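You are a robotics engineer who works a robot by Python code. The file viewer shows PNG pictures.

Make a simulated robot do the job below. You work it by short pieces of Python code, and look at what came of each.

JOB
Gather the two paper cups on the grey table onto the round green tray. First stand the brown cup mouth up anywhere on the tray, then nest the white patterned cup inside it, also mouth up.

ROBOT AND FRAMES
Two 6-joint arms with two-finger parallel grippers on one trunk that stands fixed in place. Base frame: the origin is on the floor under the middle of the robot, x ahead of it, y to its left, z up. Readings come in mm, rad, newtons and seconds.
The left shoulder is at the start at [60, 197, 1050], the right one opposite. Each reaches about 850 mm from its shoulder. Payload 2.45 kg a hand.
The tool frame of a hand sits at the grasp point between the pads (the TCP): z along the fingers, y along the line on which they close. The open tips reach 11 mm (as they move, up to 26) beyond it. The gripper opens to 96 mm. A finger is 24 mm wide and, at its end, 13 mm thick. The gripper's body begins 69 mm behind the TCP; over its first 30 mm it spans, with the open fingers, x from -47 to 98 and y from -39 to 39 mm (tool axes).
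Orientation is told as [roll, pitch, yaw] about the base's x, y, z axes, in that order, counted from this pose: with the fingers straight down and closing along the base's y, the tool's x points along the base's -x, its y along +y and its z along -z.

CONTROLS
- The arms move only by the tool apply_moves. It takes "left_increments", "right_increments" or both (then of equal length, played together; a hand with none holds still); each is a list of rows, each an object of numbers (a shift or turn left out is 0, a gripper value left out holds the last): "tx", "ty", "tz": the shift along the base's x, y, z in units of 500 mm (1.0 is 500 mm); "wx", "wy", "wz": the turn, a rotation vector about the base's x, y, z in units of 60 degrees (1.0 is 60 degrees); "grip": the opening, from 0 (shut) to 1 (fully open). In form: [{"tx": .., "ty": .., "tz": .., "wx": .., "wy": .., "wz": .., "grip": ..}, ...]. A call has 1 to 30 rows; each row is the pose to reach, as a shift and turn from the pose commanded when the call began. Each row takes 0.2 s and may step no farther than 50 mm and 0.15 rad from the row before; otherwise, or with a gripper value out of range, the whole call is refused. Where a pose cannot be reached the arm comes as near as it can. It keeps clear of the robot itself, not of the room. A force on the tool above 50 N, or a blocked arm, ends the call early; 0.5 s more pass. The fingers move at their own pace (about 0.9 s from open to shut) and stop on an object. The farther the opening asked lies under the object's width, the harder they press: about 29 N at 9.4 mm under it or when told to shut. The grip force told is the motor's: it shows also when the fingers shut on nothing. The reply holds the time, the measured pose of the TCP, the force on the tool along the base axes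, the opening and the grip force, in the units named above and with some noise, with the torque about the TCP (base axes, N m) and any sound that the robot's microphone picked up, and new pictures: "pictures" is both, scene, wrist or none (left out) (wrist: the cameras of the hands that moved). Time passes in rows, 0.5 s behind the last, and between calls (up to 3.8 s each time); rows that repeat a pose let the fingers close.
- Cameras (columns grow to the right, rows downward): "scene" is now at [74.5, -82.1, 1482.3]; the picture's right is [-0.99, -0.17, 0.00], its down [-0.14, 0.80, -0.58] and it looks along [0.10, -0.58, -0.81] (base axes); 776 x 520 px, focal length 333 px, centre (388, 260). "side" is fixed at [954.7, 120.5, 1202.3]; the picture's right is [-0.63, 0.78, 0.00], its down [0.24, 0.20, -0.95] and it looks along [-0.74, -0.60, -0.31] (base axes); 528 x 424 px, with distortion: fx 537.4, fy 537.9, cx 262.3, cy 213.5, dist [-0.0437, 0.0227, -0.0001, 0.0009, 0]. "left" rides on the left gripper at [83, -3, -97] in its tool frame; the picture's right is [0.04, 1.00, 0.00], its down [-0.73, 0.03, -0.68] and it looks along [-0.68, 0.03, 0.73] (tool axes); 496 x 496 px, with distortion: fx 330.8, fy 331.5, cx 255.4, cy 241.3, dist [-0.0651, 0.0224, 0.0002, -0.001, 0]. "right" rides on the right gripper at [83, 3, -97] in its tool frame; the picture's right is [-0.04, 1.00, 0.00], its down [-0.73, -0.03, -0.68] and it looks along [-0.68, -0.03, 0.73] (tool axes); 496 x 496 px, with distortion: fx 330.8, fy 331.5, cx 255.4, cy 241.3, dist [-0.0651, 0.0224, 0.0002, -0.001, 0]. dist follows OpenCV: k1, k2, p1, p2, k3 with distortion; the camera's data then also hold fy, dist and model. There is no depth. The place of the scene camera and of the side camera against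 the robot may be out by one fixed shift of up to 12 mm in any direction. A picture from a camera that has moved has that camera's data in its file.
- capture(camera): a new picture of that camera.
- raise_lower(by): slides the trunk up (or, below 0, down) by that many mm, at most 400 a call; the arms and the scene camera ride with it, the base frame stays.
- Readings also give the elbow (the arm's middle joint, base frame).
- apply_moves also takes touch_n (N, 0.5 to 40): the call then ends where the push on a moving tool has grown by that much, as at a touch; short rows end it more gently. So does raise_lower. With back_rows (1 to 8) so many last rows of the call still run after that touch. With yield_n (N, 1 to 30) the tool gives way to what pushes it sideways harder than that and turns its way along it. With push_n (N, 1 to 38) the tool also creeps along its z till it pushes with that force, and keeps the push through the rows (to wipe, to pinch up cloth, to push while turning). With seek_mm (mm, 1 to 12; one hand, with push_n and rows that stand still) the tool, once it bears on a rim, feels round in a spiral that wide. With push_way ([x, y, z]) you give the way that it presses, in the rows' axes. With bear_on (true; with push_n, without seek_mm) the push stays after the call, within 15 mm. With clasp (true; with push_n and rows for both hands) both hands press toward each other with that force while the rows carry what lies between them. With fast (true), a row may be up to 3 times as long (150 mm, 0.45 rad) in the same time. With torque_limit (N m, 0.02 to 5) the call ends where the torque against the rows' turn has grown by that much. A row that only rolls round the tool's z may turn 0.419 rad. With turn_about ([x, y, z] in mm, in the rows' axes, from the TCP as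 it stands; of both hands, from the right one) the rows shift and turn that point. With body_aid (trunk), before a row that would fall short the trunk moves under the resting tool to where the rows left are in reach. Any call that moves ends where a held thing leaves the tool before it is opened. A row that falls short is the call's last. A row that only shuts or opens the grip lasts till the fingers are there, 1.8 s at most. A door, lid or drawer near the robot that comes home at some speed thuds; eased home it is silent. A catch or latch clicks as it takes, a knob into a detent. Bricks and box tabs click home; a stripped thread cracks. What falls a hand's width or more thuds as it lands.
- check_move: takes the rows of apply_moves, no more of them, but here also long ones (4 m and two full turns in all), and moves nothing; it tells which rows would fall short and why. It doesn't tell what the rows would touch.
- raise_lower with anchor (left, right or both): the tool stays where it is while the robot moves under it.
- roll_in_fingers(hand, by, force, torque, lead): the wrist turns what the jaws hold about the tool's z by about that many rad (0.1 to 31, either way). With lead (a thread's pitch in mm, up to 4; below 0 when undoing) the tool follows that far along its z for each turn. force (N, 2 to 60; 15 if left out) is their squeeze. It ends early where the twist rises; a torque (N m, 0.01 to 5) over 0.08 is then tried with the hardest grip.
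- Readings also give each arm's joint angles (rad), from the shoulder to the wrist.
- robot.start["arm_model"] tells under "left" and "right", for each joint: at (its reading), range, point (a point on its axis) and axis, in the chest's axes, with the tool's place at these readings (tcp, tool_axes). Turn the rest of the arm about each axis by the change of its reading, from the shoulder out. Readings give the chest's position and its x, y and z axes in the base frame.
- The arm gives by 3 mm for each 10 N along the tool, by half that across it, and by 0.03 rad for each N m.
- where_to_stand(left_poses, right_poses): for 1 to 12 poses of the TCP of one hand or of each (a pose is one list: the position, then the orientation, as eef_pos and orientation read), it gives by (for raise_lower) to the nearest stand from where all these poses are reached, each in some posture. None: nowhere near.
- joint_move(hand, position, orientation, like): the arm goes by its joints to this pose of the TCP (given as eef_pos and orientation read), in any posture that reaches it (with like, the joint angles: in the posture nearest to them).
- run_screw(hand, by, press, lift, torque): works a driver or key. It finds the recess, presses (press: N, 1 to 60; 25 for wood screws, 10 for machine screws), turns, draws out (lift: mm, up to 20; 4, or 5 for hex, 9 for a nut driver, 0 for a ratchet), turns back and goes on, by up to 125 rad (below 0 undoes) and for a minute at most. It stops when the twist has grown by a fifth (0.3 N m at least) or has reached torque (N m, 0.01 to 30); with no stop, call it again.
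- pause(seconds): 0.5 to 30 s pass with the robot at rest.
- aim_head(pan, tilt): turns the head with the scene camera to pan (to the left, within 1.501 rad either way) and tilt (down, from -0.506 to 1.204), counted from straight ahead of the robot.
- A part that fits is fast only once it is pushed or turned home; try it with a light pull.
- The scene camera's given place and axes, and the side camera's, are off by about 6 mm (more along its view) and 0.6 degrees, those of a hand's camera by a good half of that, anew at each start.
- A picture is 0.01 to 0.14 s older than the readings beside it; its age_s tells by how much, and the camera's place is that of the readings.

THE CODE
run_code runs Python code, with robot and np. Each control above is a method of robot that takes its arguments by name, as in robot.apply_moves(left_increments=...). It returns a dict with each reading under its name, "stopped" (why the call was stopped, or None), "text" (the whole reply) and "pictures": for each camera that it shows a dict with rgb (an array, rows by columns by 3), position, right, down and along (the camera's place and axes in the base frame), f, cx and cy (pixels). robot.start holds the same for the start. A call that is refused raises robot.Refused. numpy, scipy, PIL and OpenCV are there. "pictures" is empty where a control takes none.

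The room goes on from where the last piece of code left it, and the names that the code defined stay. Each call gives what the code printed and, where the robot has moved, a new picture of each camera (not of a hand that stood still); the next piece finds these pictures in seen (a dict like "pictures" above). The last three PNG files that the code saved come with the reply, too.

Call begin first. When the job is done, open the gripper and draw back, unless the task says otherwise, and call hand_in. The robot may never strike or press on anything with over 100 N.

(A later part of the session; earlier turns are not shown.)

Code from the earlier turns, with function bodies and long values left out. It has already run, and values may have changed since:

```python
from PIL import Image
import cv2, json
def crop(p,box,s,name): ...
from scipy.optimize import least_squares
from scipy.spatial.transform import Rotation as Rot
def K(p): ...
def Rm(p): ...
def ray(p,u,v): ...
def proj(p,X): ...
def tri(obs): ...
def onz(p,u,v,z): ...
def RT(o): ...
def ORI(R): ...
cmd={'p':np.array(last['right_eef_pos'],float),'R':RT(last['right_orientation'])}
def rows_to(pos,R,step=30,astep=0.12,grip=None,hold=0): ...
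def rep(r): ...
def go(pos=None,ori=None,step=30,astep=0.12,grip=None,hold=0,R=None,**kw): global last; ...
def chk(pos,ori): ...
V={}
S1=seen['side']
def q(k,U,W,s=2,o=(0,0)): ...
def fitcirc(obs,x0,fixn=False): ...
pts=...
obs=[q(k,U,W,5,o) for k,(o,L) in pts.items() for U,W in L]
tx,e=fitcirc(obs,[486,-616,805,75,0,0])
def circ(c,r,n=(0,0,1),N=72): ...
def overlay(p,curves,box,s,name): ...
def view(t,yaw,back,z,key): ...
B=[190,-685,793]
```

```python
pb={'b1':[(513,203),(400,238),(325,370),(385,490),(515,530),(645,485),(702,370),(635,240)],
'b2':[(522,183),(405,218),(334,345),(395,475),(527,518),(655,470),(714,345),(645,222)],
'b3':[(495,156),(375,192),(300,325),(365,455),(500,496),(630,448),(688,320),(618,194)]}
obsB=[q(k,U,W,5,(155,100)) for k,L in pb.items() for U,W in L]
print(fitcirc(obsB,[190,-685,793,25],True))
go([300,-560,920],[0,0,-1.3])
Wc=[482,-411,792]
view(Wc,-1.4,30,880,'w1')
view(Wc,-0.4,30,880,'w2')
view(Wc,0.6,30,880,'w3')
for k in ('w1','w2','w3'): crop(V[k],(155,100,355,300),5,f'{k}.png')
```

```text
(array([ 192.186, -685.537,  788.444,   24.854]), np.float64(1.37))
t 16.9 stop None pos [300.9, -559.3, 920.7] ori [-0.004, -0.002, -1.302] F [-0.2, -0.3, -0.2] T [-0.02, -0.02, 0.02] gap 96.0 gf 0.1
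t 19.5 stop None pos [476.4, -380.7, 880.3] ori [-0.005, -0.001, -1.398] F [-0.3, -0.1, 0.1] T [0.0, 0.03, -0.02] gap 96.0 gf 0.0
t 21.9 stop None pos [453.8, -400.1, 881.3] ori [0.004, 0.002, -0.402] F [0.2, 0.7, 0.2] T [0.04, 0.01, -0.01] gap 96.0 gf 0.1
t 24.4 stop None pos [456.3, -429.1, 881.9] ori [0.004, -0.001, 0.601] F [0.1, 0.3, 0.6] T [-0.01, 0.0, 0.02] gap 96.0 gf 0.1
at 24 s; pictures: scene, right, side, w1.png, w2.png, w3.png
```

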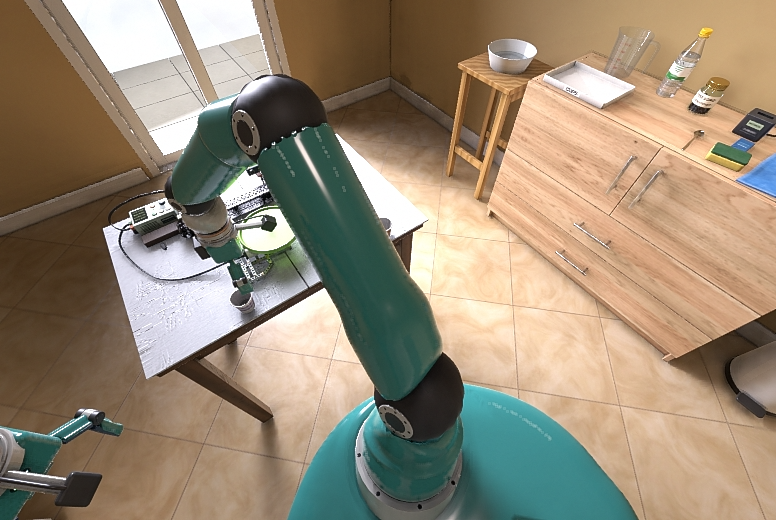

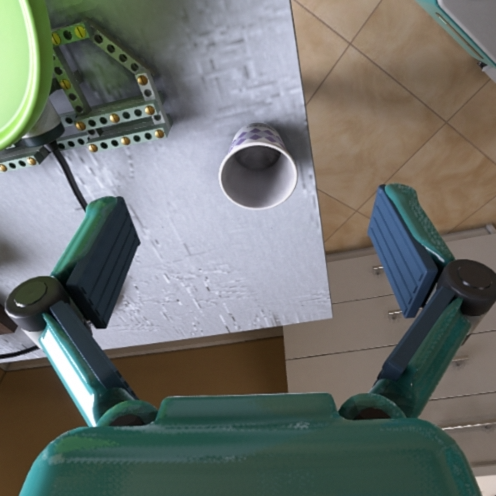

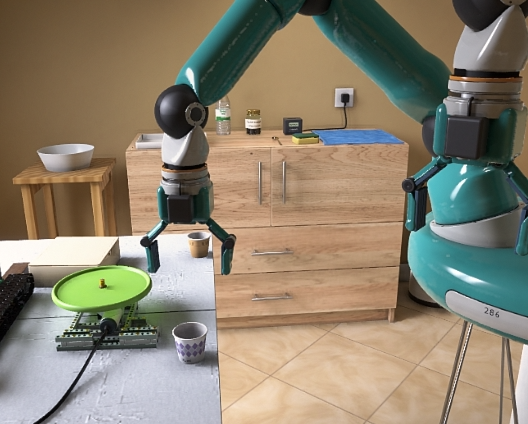

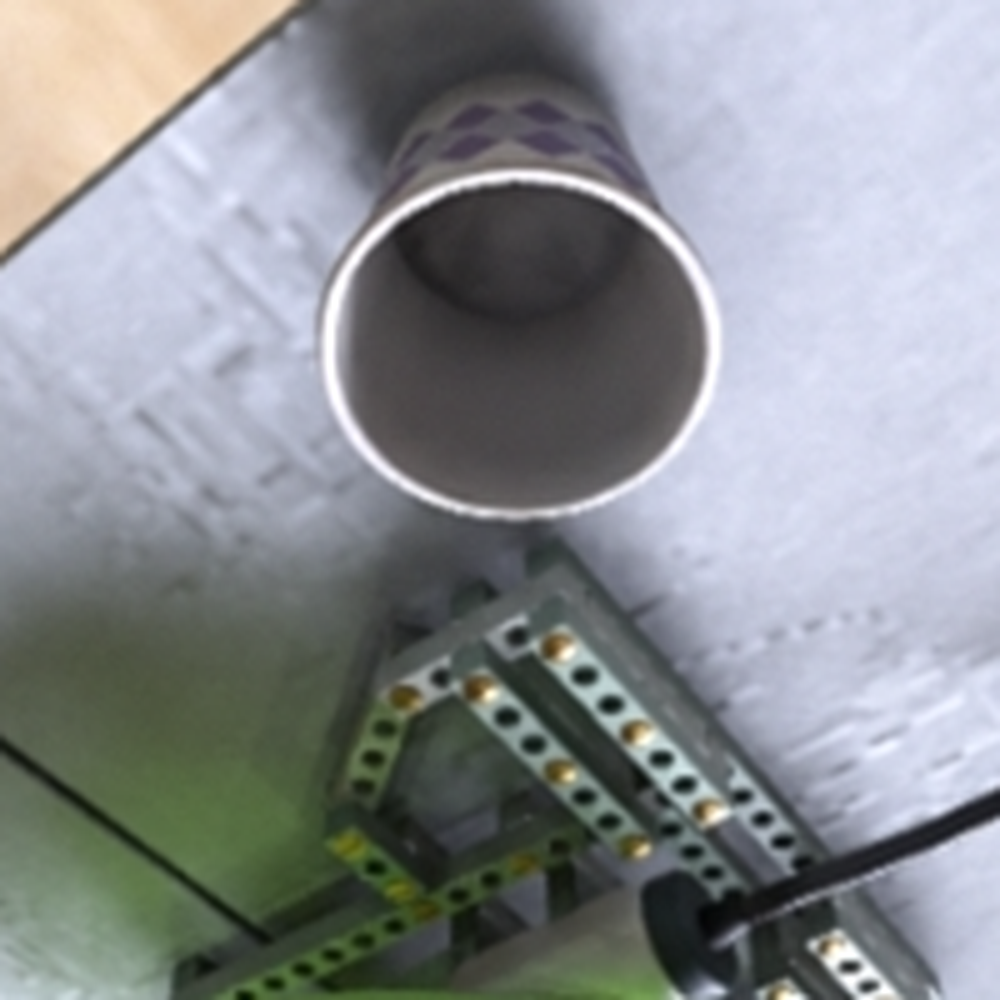

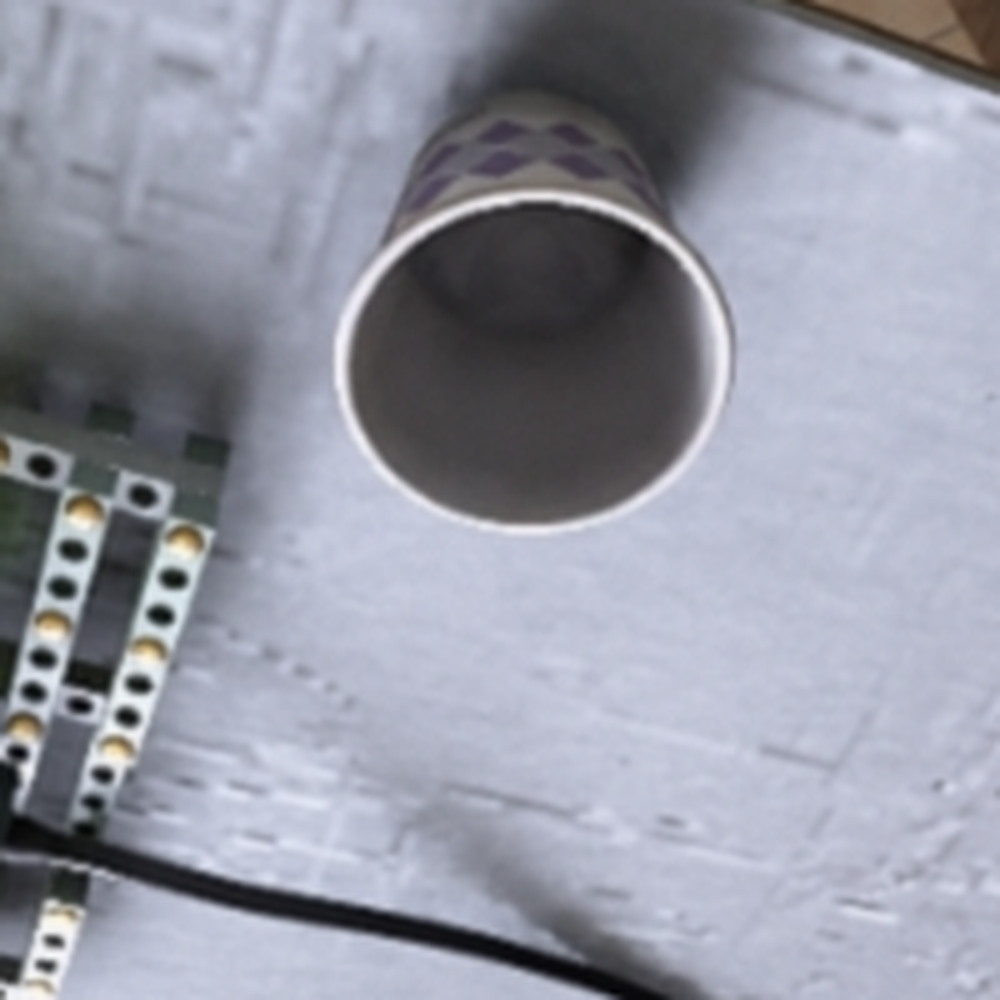

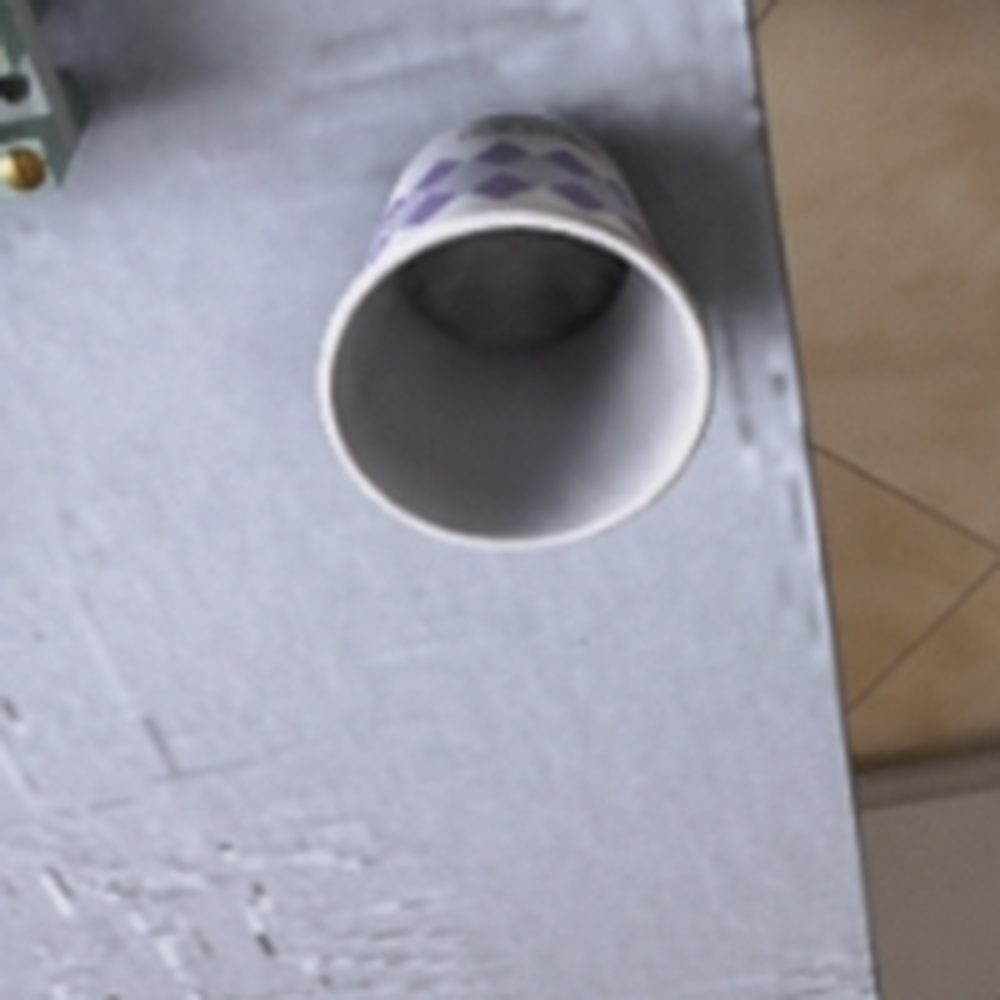

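```python
pw={'w1':[(520,177),(400,213),(328,345),(390,470),(522,515),(655,468),(713,345),(642,213)],
'w2':[(535,196),(415,232),(342,365),(402,485),(535,530),(667,483),(726,360),(657,232)],
'w3':[(517,218),(397,254),(325,385),(385,502),(515,545),(648,500),(705,380),(637,253)]}
obsW=[q(k,U,W,5,(155,100)) for k,L in pw.items() for U,W in L]
obsW+= [(V['0'],(U+.5)/3-.5,120+(W+.5)/3-.5) for U,W in [(826,279),(768,321),(826,363),(885,321)]]
print(fitcirc(obsW,[482,-411,793,25],True))
o5=(155,100)
PT={'A':[q('1',758,199),q('2',578,191),q('w1',558,648,5,o5),q('w2',185,541,5,o5),q('w3',22,168,5,o5)],
'B':[q('1',722,200),q('2',543,216),q('w1',480,690,5,o5),q('w2',85,512,5,o5)],
'C':[q('1',736,298),q('2',639,288),q('w1',708,812,5,o5),q('w2',117,749,5,o5)],
'peg':[q('1',475,510,5,(170,115)),q('2',486,498,5,(155,165)),q('3',505,491,5,(170,160))],
'seam':[q('2',210,155),q('3',819,114),(V['0'],203,113)]}
def corr(p,c):
    p=dict(p);R=Rm(p);p['position']=np.array(p['position'])+R.T@c[:3]
    R2=Rot.from_rotvec(c[3:6]).as_matrix()@R;p['right'],p['down'],p['along']=R2;return p
names=list(PT)
def res(x):
    c=x[:6];out=list(c[:3]/3.0*0.5)+list(c[3:]/0.006*0.5)
    for i,(ob) in enumerate((obsB,obsW,obs)):
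        cc=x[6+4*i:9+4*i];r=x[9+4*i]
        for p,u,v in ob:
            o,d=ray(corr(p,c),u,v);X=o+d*(cc[2]-o[2])/d[2];out.append((np.linalg.norm(X-cc)-r)*(0.5 if i==2 else 0.7))
    for j,n in enumerate(names):
        X=x[18+3*j:21+3*j]
        for p,u,v in PT[n]: out+=list((proj(corr(p,c),X)[0]-[u,v])*0.6)
    return out
x0=np.r_[np.zeros(6),192,-685,790,25,482,-411,790,25,487,-617,802,78,np.concatenate([tri(PT[n])[0] for n in names])]
s=least_squares(res,x0,x_scale=np.r_[1,1,1,.003,.003,.003,np.ones(len(x0)-6)])
np.set_printoptions(suppress=True,precision=3)
print('rms0',np.std(res(x0)),'rms',np.std(s.fun));CC=s.x[:6];print(CC);print(s.x[6:18].reshape(3,4));print(s.x[18:].reshape(-1,3))
print(np.sqrt(np.diag(np.linalg.inv(s.jac.T@s.jac)))[:18]*0.5)
```

```text
(array([ 483.868, -409.387,  789.004,   24.745]), np.float64(1.68))
rms0 1.1222116659257053 rms 0.43797161440203264
[ 1.299  0.352  0.165  0.003 -0.005 -0.009]
[[ 194.137 -685.534  790.5     24.646]
 [ 484.533 -407.517  791.395   24.505]
 [ 489.435 -615.443  804.636   78.023]]
[[ 500.19  -473.915  769.399]
 [ 488.667 -485.659  767.839]
 [ 533.407 -510.486  767.653]
 [ 488.617 -614.389  814.924]
 [ 353.988 -485.687  743.785]]
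[0.528 2.076 2.215 0.002 0.002 0.002 0.245 0.319 3.127 0.18  0.288 0.231
 3.09  0.162 0.375 0.375 3.097 0.254]
at 24 s; pictures: none, as the robot has not moved
```

```python
B=np.array([194.1,-685.5,791.]);Wc=np.array([484.5,-407.5,791.4]);T=np.array([489.4,-615.4,804.6])
go([330,-560,910],[0,0,-0.5])
go([B[0],B[1],860],[0,0,-0.8],hold=3)
V['g96']=robot.capture(camera='right')['pictures']['right']
go(grip=52/96,hold=5)
V['g52']=robot.capture(camera='right')['pictures']['right']; S2=robot.capture(camera='side')['pictures']['side']
crop(V['g96'],(60,130,460,360),3,'a.png');crop(V['g52'],(60,130,460,360),3,'b.png');crop(S2,(150,160,250,270),8,'c.png')
```

```text
t 27.0 stop None pos [331.0, -560.4, 909.6] ori [0.001, 0.006, -0.497] F [-0.3, 0.3, -0.1] T [-0.01, 0.03, -0.02] gap 96.0 gf 0.0
t 29.1 stop None pos [194.2, -686.2, 860.8] ori [0.002, 0.001, -0.798] F [-0.1, -0.2, -0.5] T [0.0, 0.02, 0.0] gap 96.0 gf 0.1
t 31.1 stop None pos [195.3, -686.4, 859.4] ori [0.002, 0.001, -0.798] F [-1.1, -0.8, 0.0] T [0.0, -0.01, 0.01] gap 52.1 gf 0.1
at 31 s; pictures: scene, right, side, a.png, b.png, c.png
```

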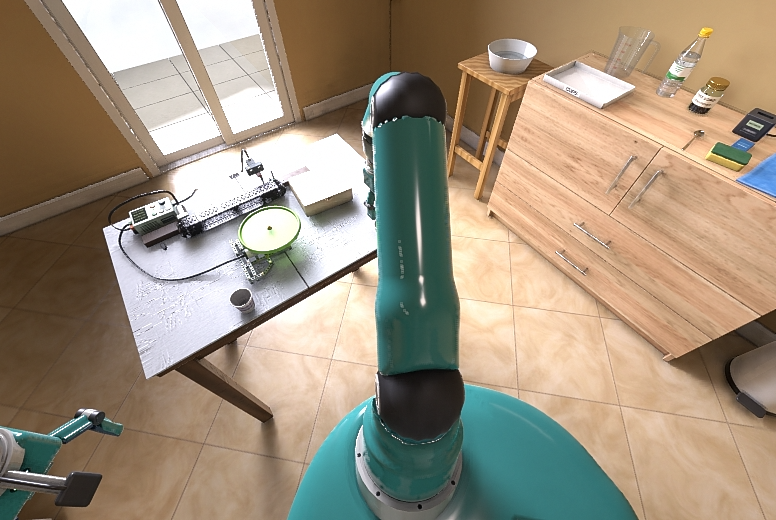

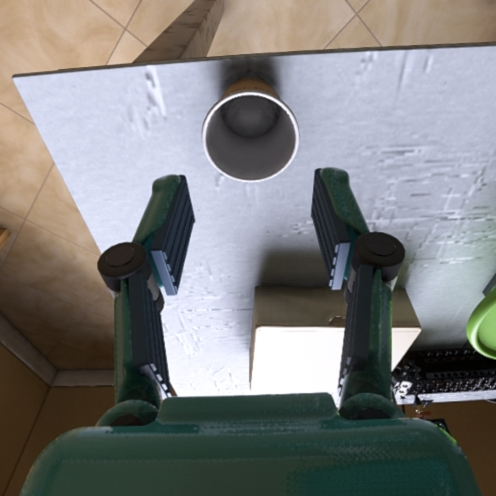

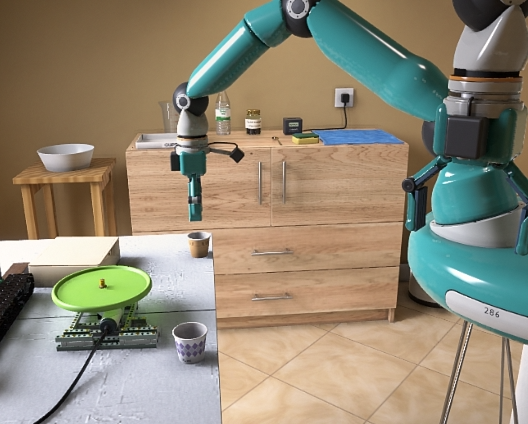

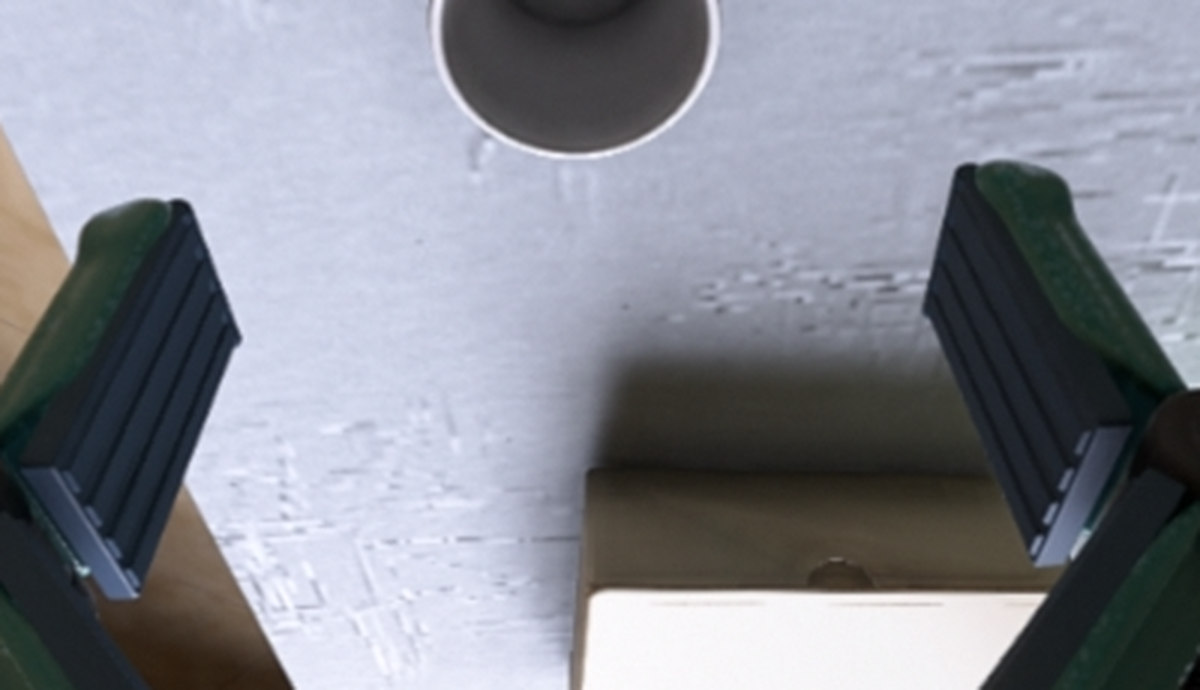

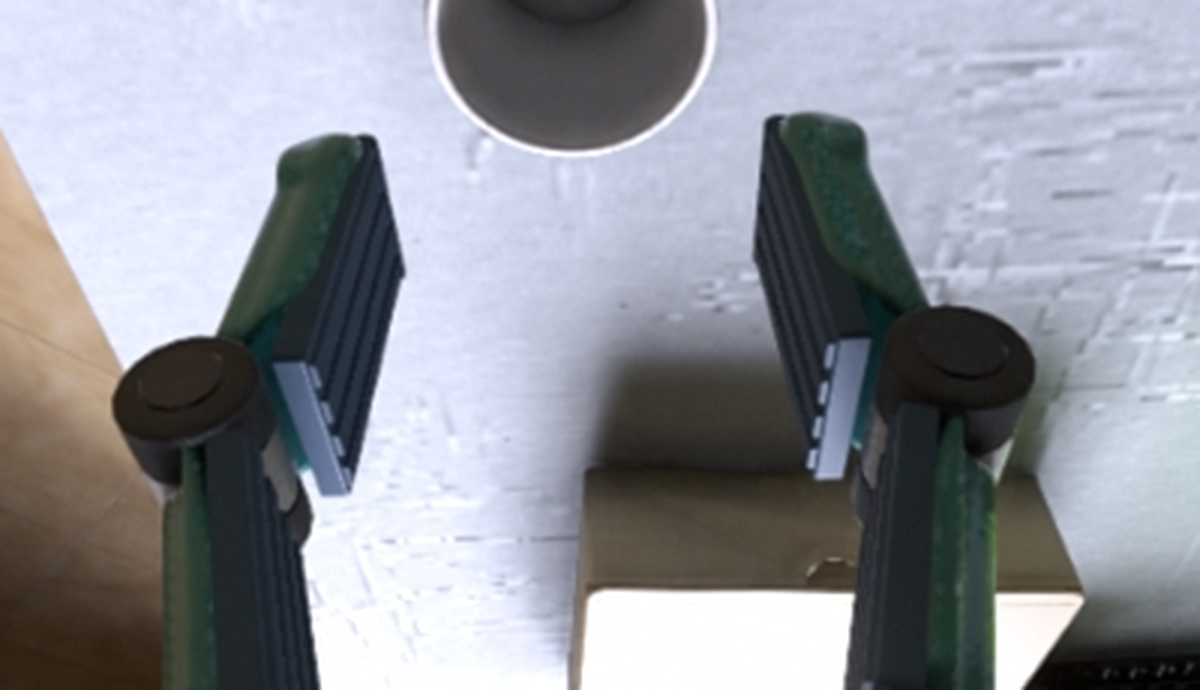

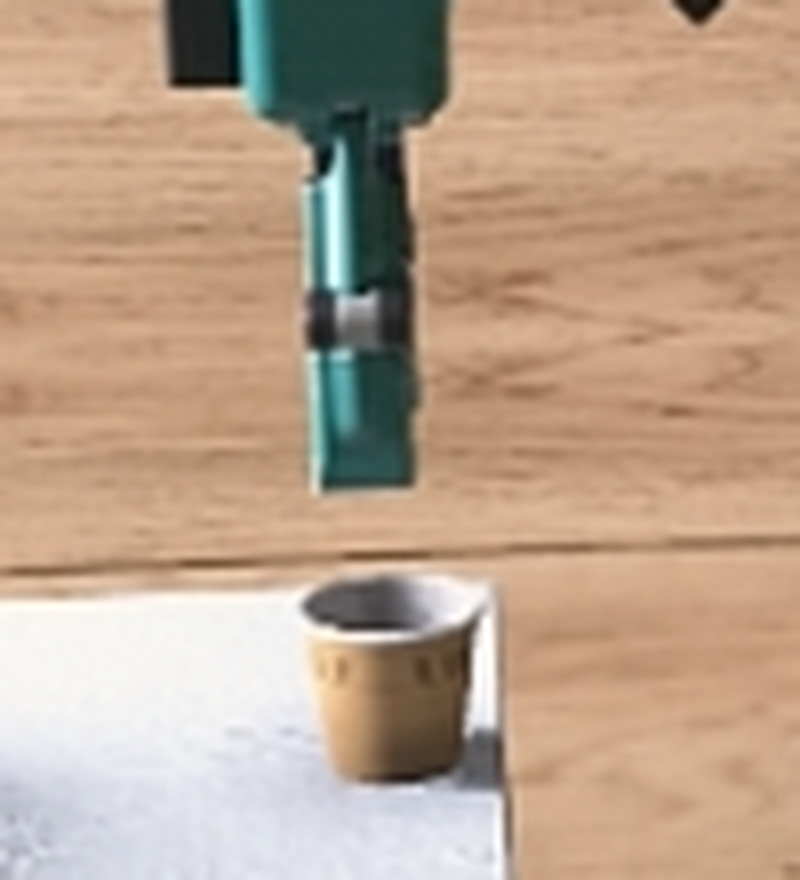

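```python
def toolray(p,r,u,v):
    o,d=ray(p,u,v);R=RT(r[1]);return R.T@(o-np.array(r[0])),R.T@d
rr=robot.capture(camera='right');pc=rr['pictures']['right'];pose=(rr['right_eef_pos'],rr['right_orientation']);print(pose)
for nm,pp in (('raw',pc),('corr',corr(pc,CC))):
  for gap,pairs in ((96,[((190,203),(957,167)),((241,338),(924,312)),((55,468),(1095,428)),((138,597),(1033,563))]),(52.1,[((375,139),(766,119)),((405,272),(754,257)),((303,362),(836,340)),((351,492),(815,478))])):
    for a,b in pairs:
        (o,d1),(o,d2)=[toolray(pp,pose,60+(U+.5)/3-.5,130+(W+.5)/3-.5) for U,W in (a,b)]
        t=np.linalg.lstsq(np.c_[-d1,d2],[0,gap,0],rcond=None)[0]
        print(nm,gap,(o+t[0]*d1).round(1),(o+t[1]*d2).round(1))
overlay(corr(pc,CC),[circ(B,24.6)],(170,60,330,220),5,'a.png')
```

```text
Traceback (most recent call last):
  File "code11", line 4, in <module>
    rr=robot.capture(camera='right');pc=rr['pictures']['right'];pose=(rr['right_eef_pos'],rr['right_orientation']);print(pose)
                                                                      ~~^^^^^^^^^^^^^^^^^
KeyError: 'right_eef_pos'
at 31 s; pictures: none, as the robot has not moved
```

```python
print(rr.keys())
r=robot.apply_moves(right_increments=[{}],pictures='wrist');pc=r['pictures']['right'];pose=(r['right_eef_pos'],r['right_orientation']);print(pose, toolray(pc,pose,pc['cx'],pc['cy']))
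for nm,pp in (('raw',pc),('corr',corr(pc,CC))):
  for gap,pairs in ((96,[((190,203),(957,167)),((241,338),(924,312)),((55,468),(1095,428)),((138,597),(1033,563))]),(52.1,[((375,139),(766,119)),((405,272),(754,257)),((303,362),(836,340)),((351,492),(815,478))])):
    for a,b in pairs:
        (o,d1),(o,d2)=[toolray(pp,pose,60+(U+.5)/3-.5,130+(W+.5)/3-.5) for U,W in (a,b)]
        t=np.linalg.lstsq(np.c_[-d1,d2],[0,gap,0],rcond=None)[0]
        print(nm,gap,(o+t[0]*d1).round(1),(o+t[1]*d2).round(1))
overlay(corr(pc,CC),[circ(B,24.6)],(170,60,330,220),5,'a.png')
```

```text
dict_keys(['stopped', 'text', 'taken', 'pictures'])
([195.3, -686.3, 859.4], [0.002, 0.001, -0.798]) (array([ 80.885,   2.846, -93.514]), array([-0.678, -0.026,  0.734]))
raw 96 [ 10.9 -50.    8.8] [12.1 45.9  9.6]
raw 96 [-12.2 -49.8   8.6] [-11.5  46.2   9.3]
raw 96 [ 11.9 -49.5 -35.1] [ 12.8  46.5 -34.1]
raw 96 [ -9.7 -49.2 -35.1] [ -8.8  46.7 -33.8]
raw 52.1 [ 11.6 -28.2  21.2] [12.4 23.8 21.7]
raw 52.1 [-11.7 -28.   21.8] [-11.2  24.   22.2]
raw 52.1 [ 14.2 -27.7 -24. ] [ 14.7  24.4 -23.5]
raw 52.1 [ -6.6 -27.2 -23.7] [ -6.4  24.9 -23.4]
corr 96 [ 10.4 -47.9   8.8] [11.  48.1  9.1]
corr 96 [-12.7 -47.8   8.5] [-12.6  48.2   8.6]
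corr 96 [ 11.6 -47.8 -35. ] [ 11.8  48.2 -34.7]
corr 96 [-10.1 -47.7 -35.1] [ -9.7  48.3 -34.6]
corr 52.1 [ 10.9 -26.1  21. ] [11.4 26.  21.3]
corr 52.1 [-12.4 -25.9  21.5] [-12.2  26.2  21.7]
corr 52.1 [ 13.7 -25.9 -24.2] [ 13.8  26.2 -24. ]
corr 52.1 [ -7.2 -25.5 -23.9] [ -7.3  26.6 -24. ]
at 31 s; pictures: scene, side, a.png
```

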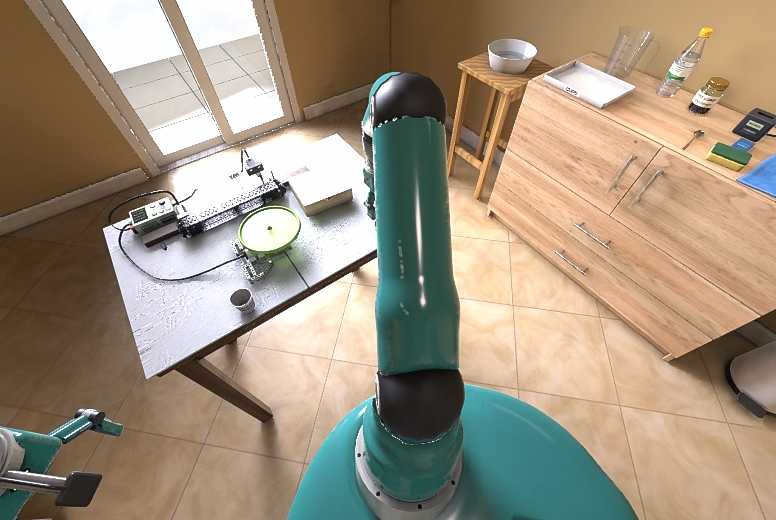

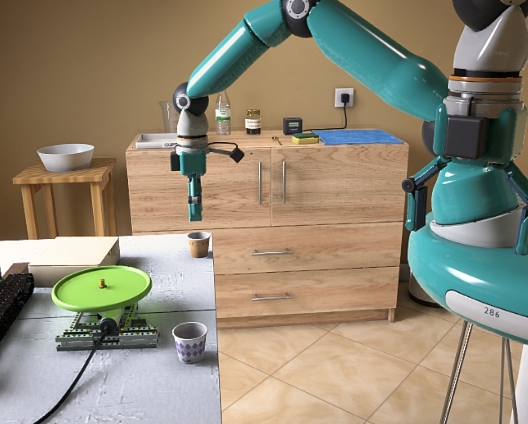

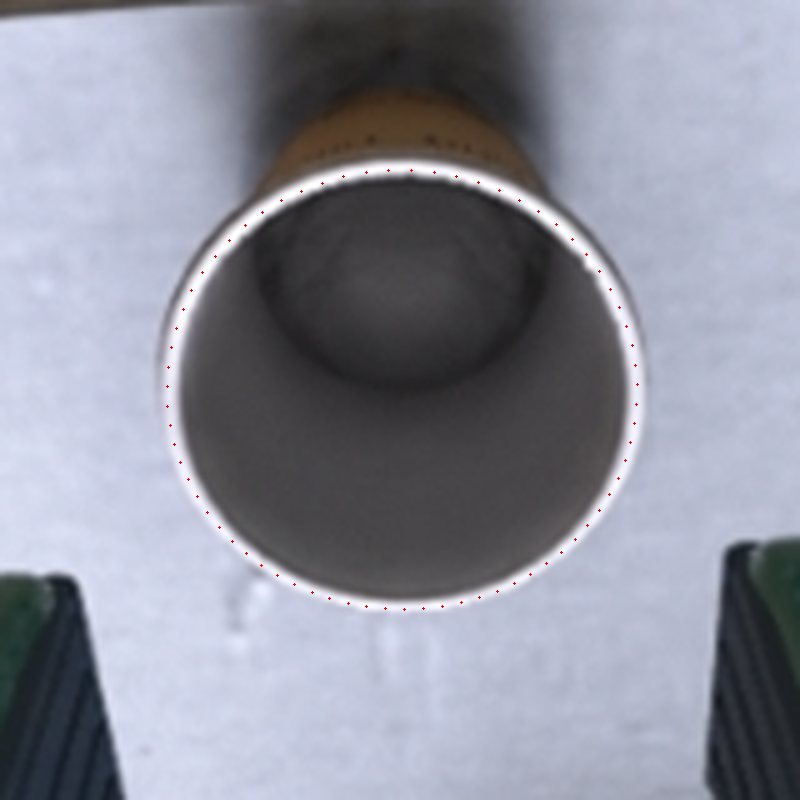

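```python
go(grip=70/96,hold=2)
go([B[0],B[1],798],step=12,hold=3)
pc=robot.capture(camera='right')['pictures']['right']
overlay(corr(pc,CC),[circ(B,24.6)],(120,110,380,330),4,'a.png')
```

```text
t 32.6 stop None pos [195.1, -686.6, 859.1] ori [0.002, 0.003, -0.798] F [-0.2, -1.1, -0.6] T [0.0, -0.02, 0.03] gap 70.3 gf 0.1
t 34.5 stop None pos [193.4, -686.8, 800.1] ori [0.002, 0.003, -0.798] F [0.0, -0.3, -0.4] T [-0.02, -0.02, -0.03] gap 70.3 gf 0.0
at 35 s; pictures: scene, right, side, a.png
```

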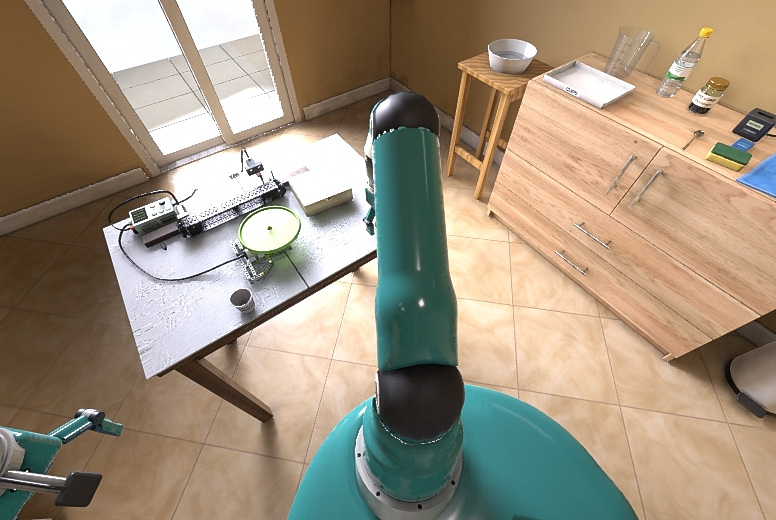

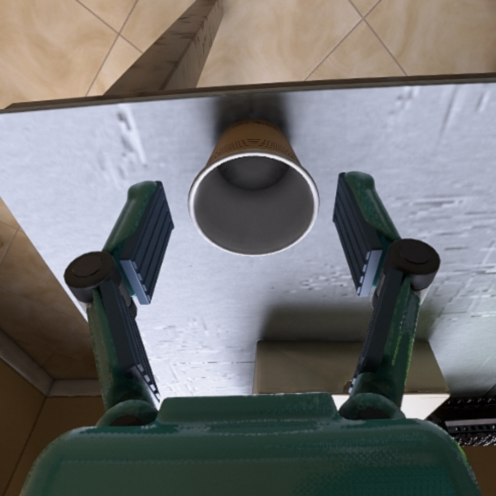

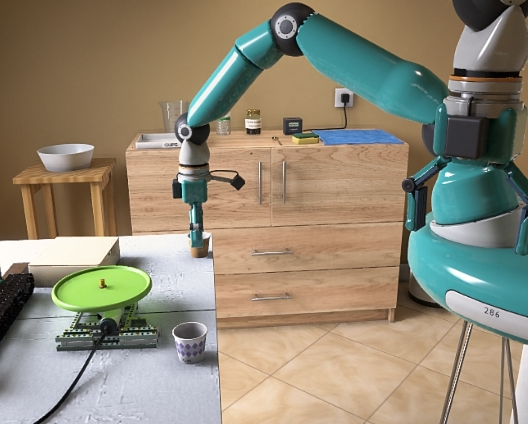

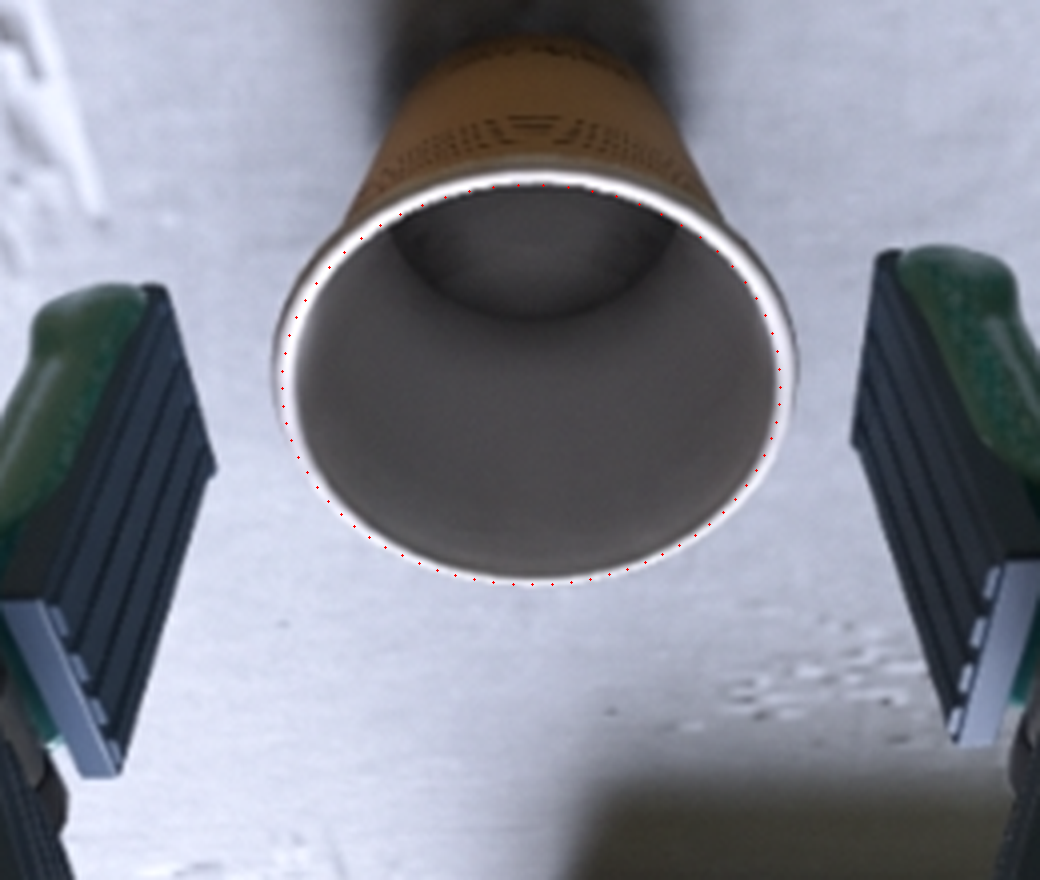

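```python
go([B[0]+0.8,B[1]+1.0,797],grip=57/96,hold=3)
go(grip=50.3/96,hold=4)
```

```text
t 35.4 stop None pos [194.3, -686.0, 800.1] ori [0.0, 0.003, -0.798] F [-0.3, 0.6, -0.8] T [0.0, 0.04, -0.02] gap 56.6 gf 0.0
t 37.0 stop None pos [194.8, -686.0, 799.8] ori [-0.001, 0.003, -0.796] F [0.1, 0.8, -0.2] T [0.01, -0.02, -0.03] gap 50.4 gf 1.0
at 37 s; pictures: scene, right, side
```

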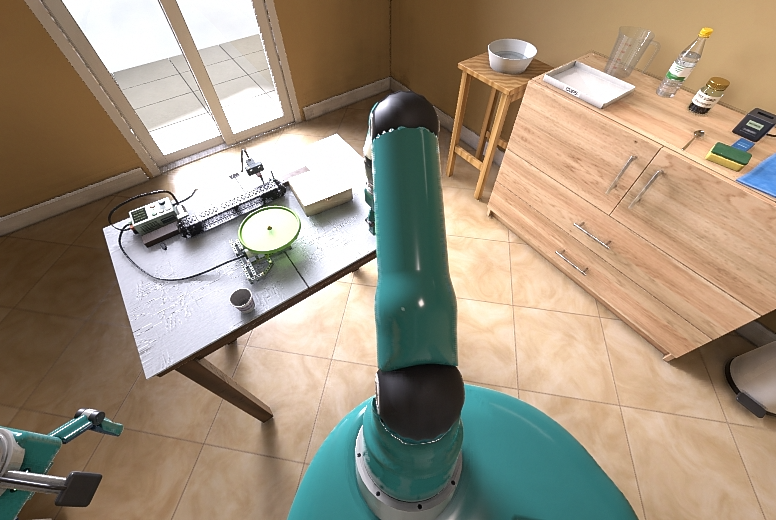

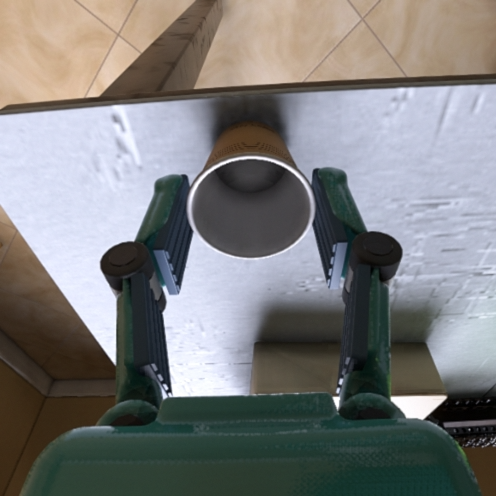

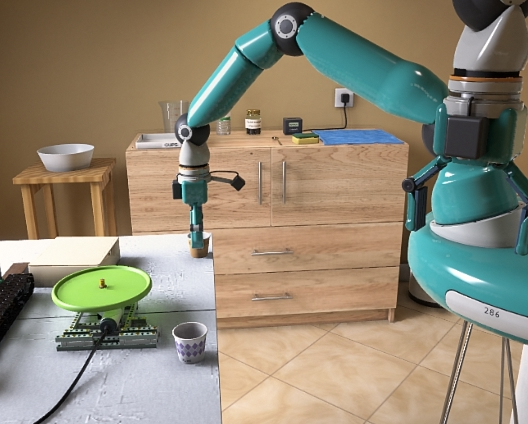

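```python
go(grip=49/96,hold=5)
pc=robot.capture(camera='right')['pictures']['right']
overlay(corr(pc,CC),[circ(B,24.6)],(120,110,380,330),4,'a.png')
```

```text
t 38.7 stop stopped in row 6 (right hand): the held thing left the tool; the commanded pose is now the measured one pos [195.7, -685.2, 797.5] ori [0.001, 0.006, -0.797] F [-0.8, -0.7, -1.0] T [0.02, -0.02, 0.02] gap 48.6 gf 0.7
at 39 s; pictures: scene, side, a.png
```

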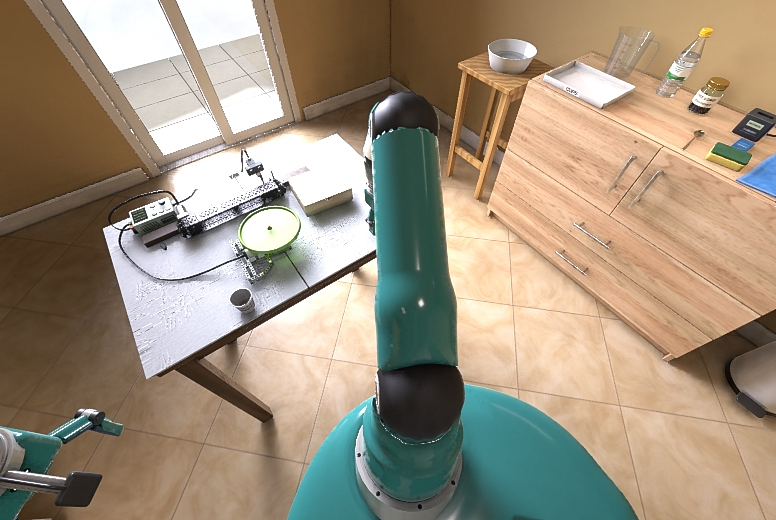

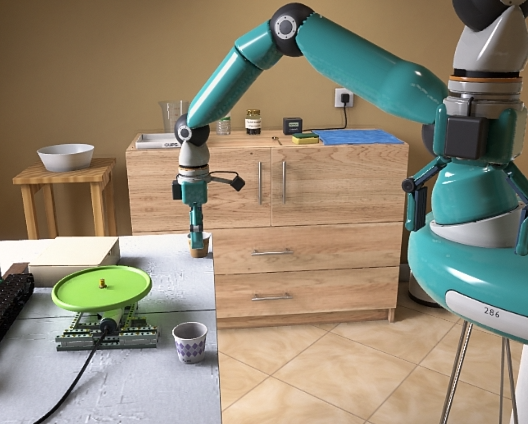

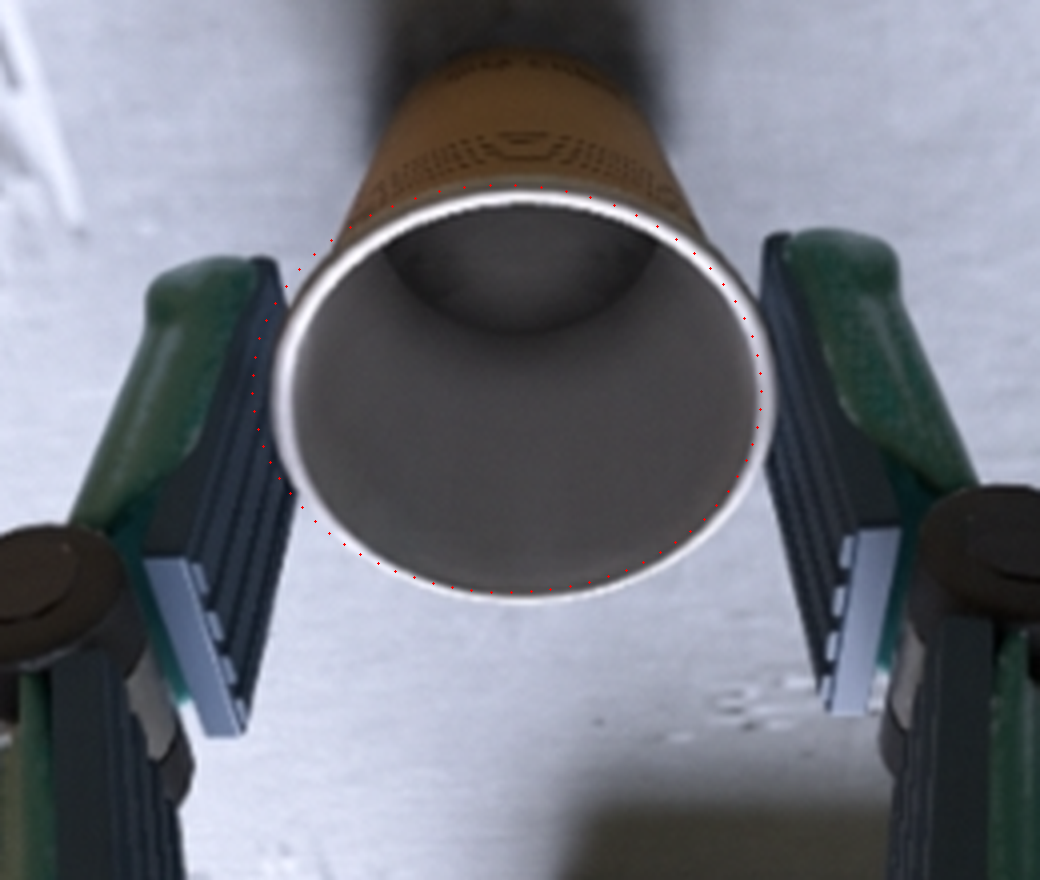

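```python
V['bg']=pc
go(cmd['p']+[0,0,15],step=4,hold=3)
pc=robot.capture(camera='right')['pictures']['right'];S=robot.capture(camera='side')['pictures']['side']
crop(pc,(120,110,380,330),4,'a.png');crop(S,(150,180,250,270),8,'c.png')
```

```text
t 40.2 stop None pos [195.2, -685.3, 813.1] ori [0.001, 0.006, -0.797] F [-0.5, 0.4, 0.2] T [-0.01, -0.03, 0.02] gap 48.6 gf 0.5
at 40 s; pictures: scene, right, side, a.png, c.png
```

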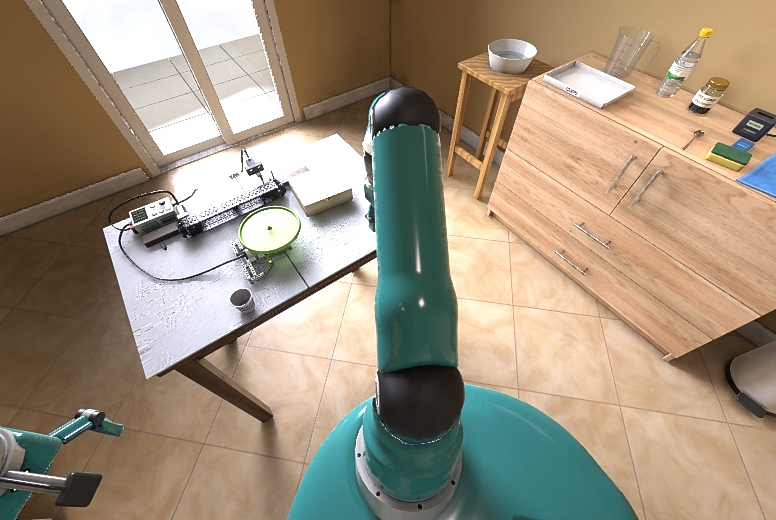

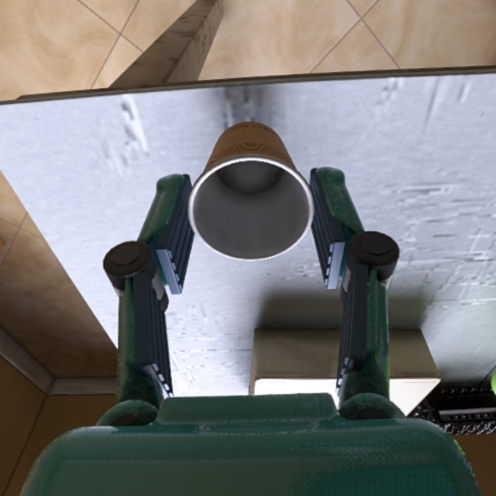

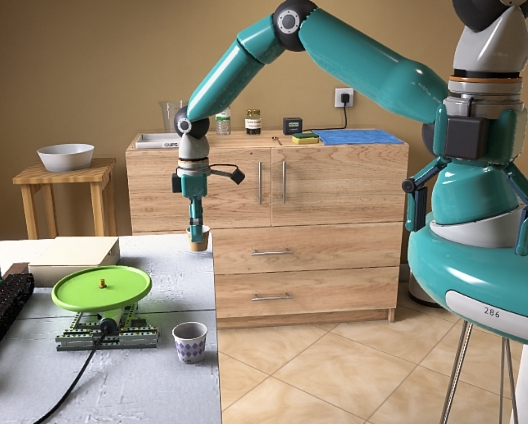

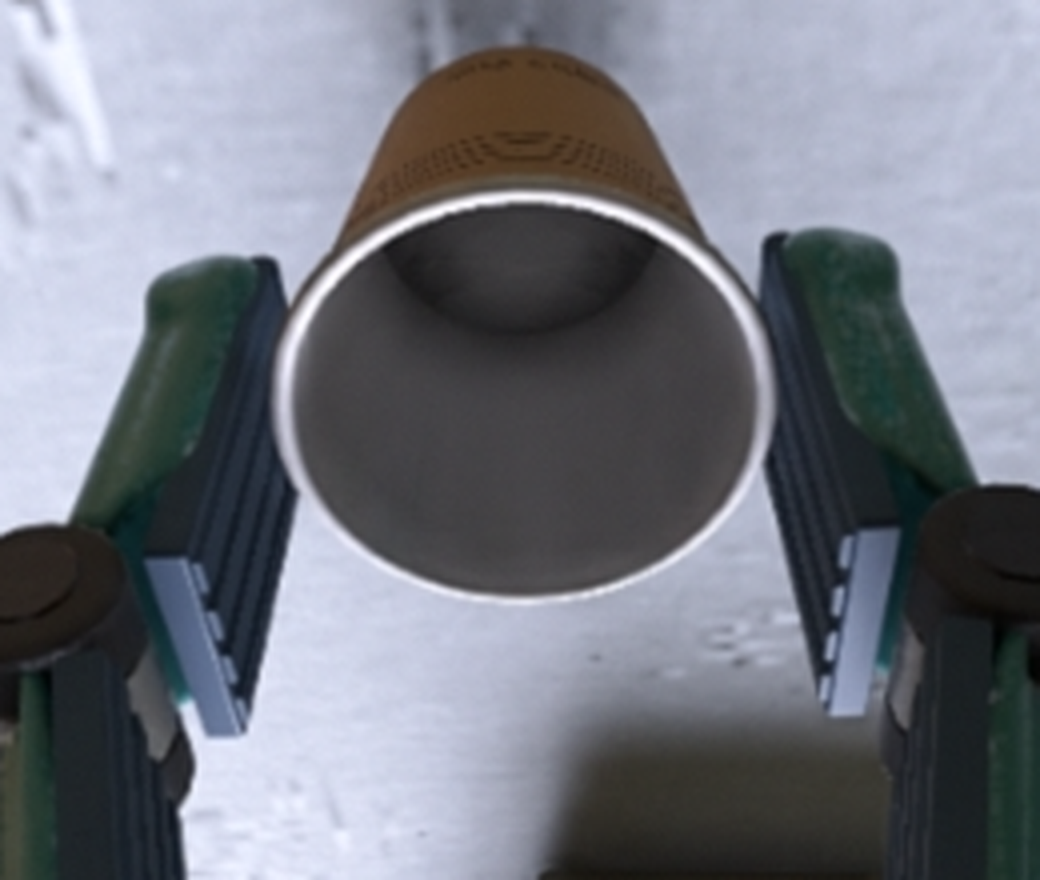

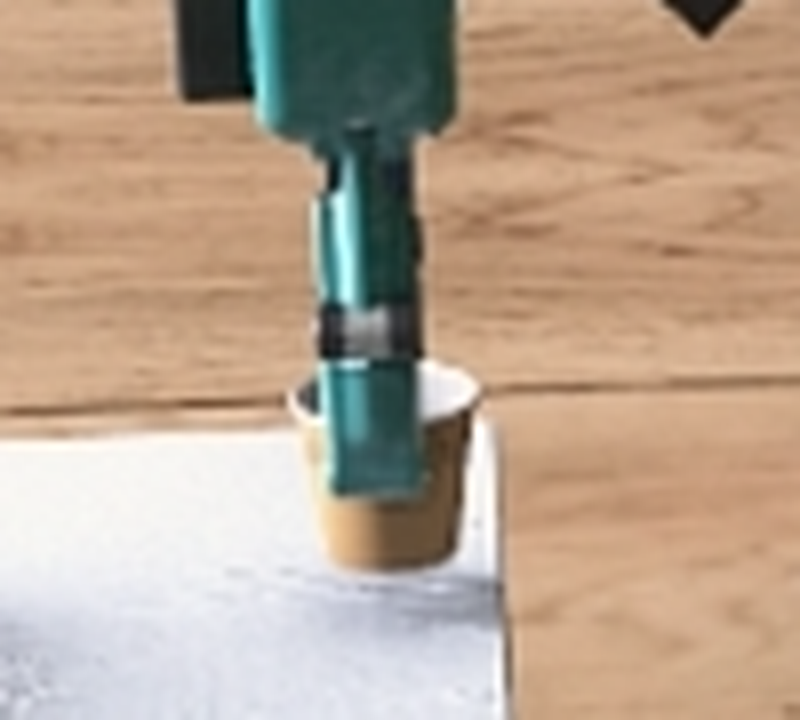

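```python
go([198,-688,890],step=12)
D=np.array([461.5,-587.0])
go([D[0],D[1],890],[0,0,-0.8],step=14,hold=3)
pc=robot.capture(camera='right')['pictures']['right'];V['t1']=pc
fl={'1':((170,115),[(470,722),(300,686),(150,574),(650,686),(790,572),(105,430),(836,430)]),
'2':((155,165),[(490,680),(300,648),(700,637),(830,520),(868,400),(107,400)]),
'3':((170,160),[(510,680),(320,650),(170,545),(115,400),(700,640),(885,380)])}
of=[q(k,U,W,5,o) for k,(o,L) in fl.items() for U,W in L]
print(fitcirc([(corr(p,CC),u,v) for p,u,v in of],[489,-615,798,70],True))
pegb=[q('1',475,472,5,(170,115)),q('2',487,452,5,(155,165)),q('3',502,446,5,(170,160))]
print(tri([(corr(p,CC),u,v) for p,u,v in pegb]))
overlay(corr(pc,CC),[circ(T,78),circ([T[0],T[1],798],71)],(100,60,400,330),4,'a.png')
overlay(corr(V['b3'],CC),[circ([B[0],B[1],744],18),circ(B,24.6)],(195,100,315,210),8,'b.png')
```

```text
t 42.0 stop None pos [198.0, -689.7, 890.5] ori [0.001, 0.006, -0.797] F [-0.4, -0.6, -0.1] T [0.03, 0.04, 0.01] gap 48.6 gf 0.2
t 46.9 stop None pos [460.7, -586.8, 888.6] ori [0.001, 0.006, -0.797] F [0.2, 0.2, -0.1] T [-0.02, -0.02, -0.02] gap 48.6 gf 0.7
(array([ 488.589, -614.083,  803.087,   72.132]), np.float64(0.96))
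(array([ 488.8, -614.4,  802.8]), [1.0, 0.4, 0.6])
at 47 s; pictures: scene, right, side, a.png, b.png
```

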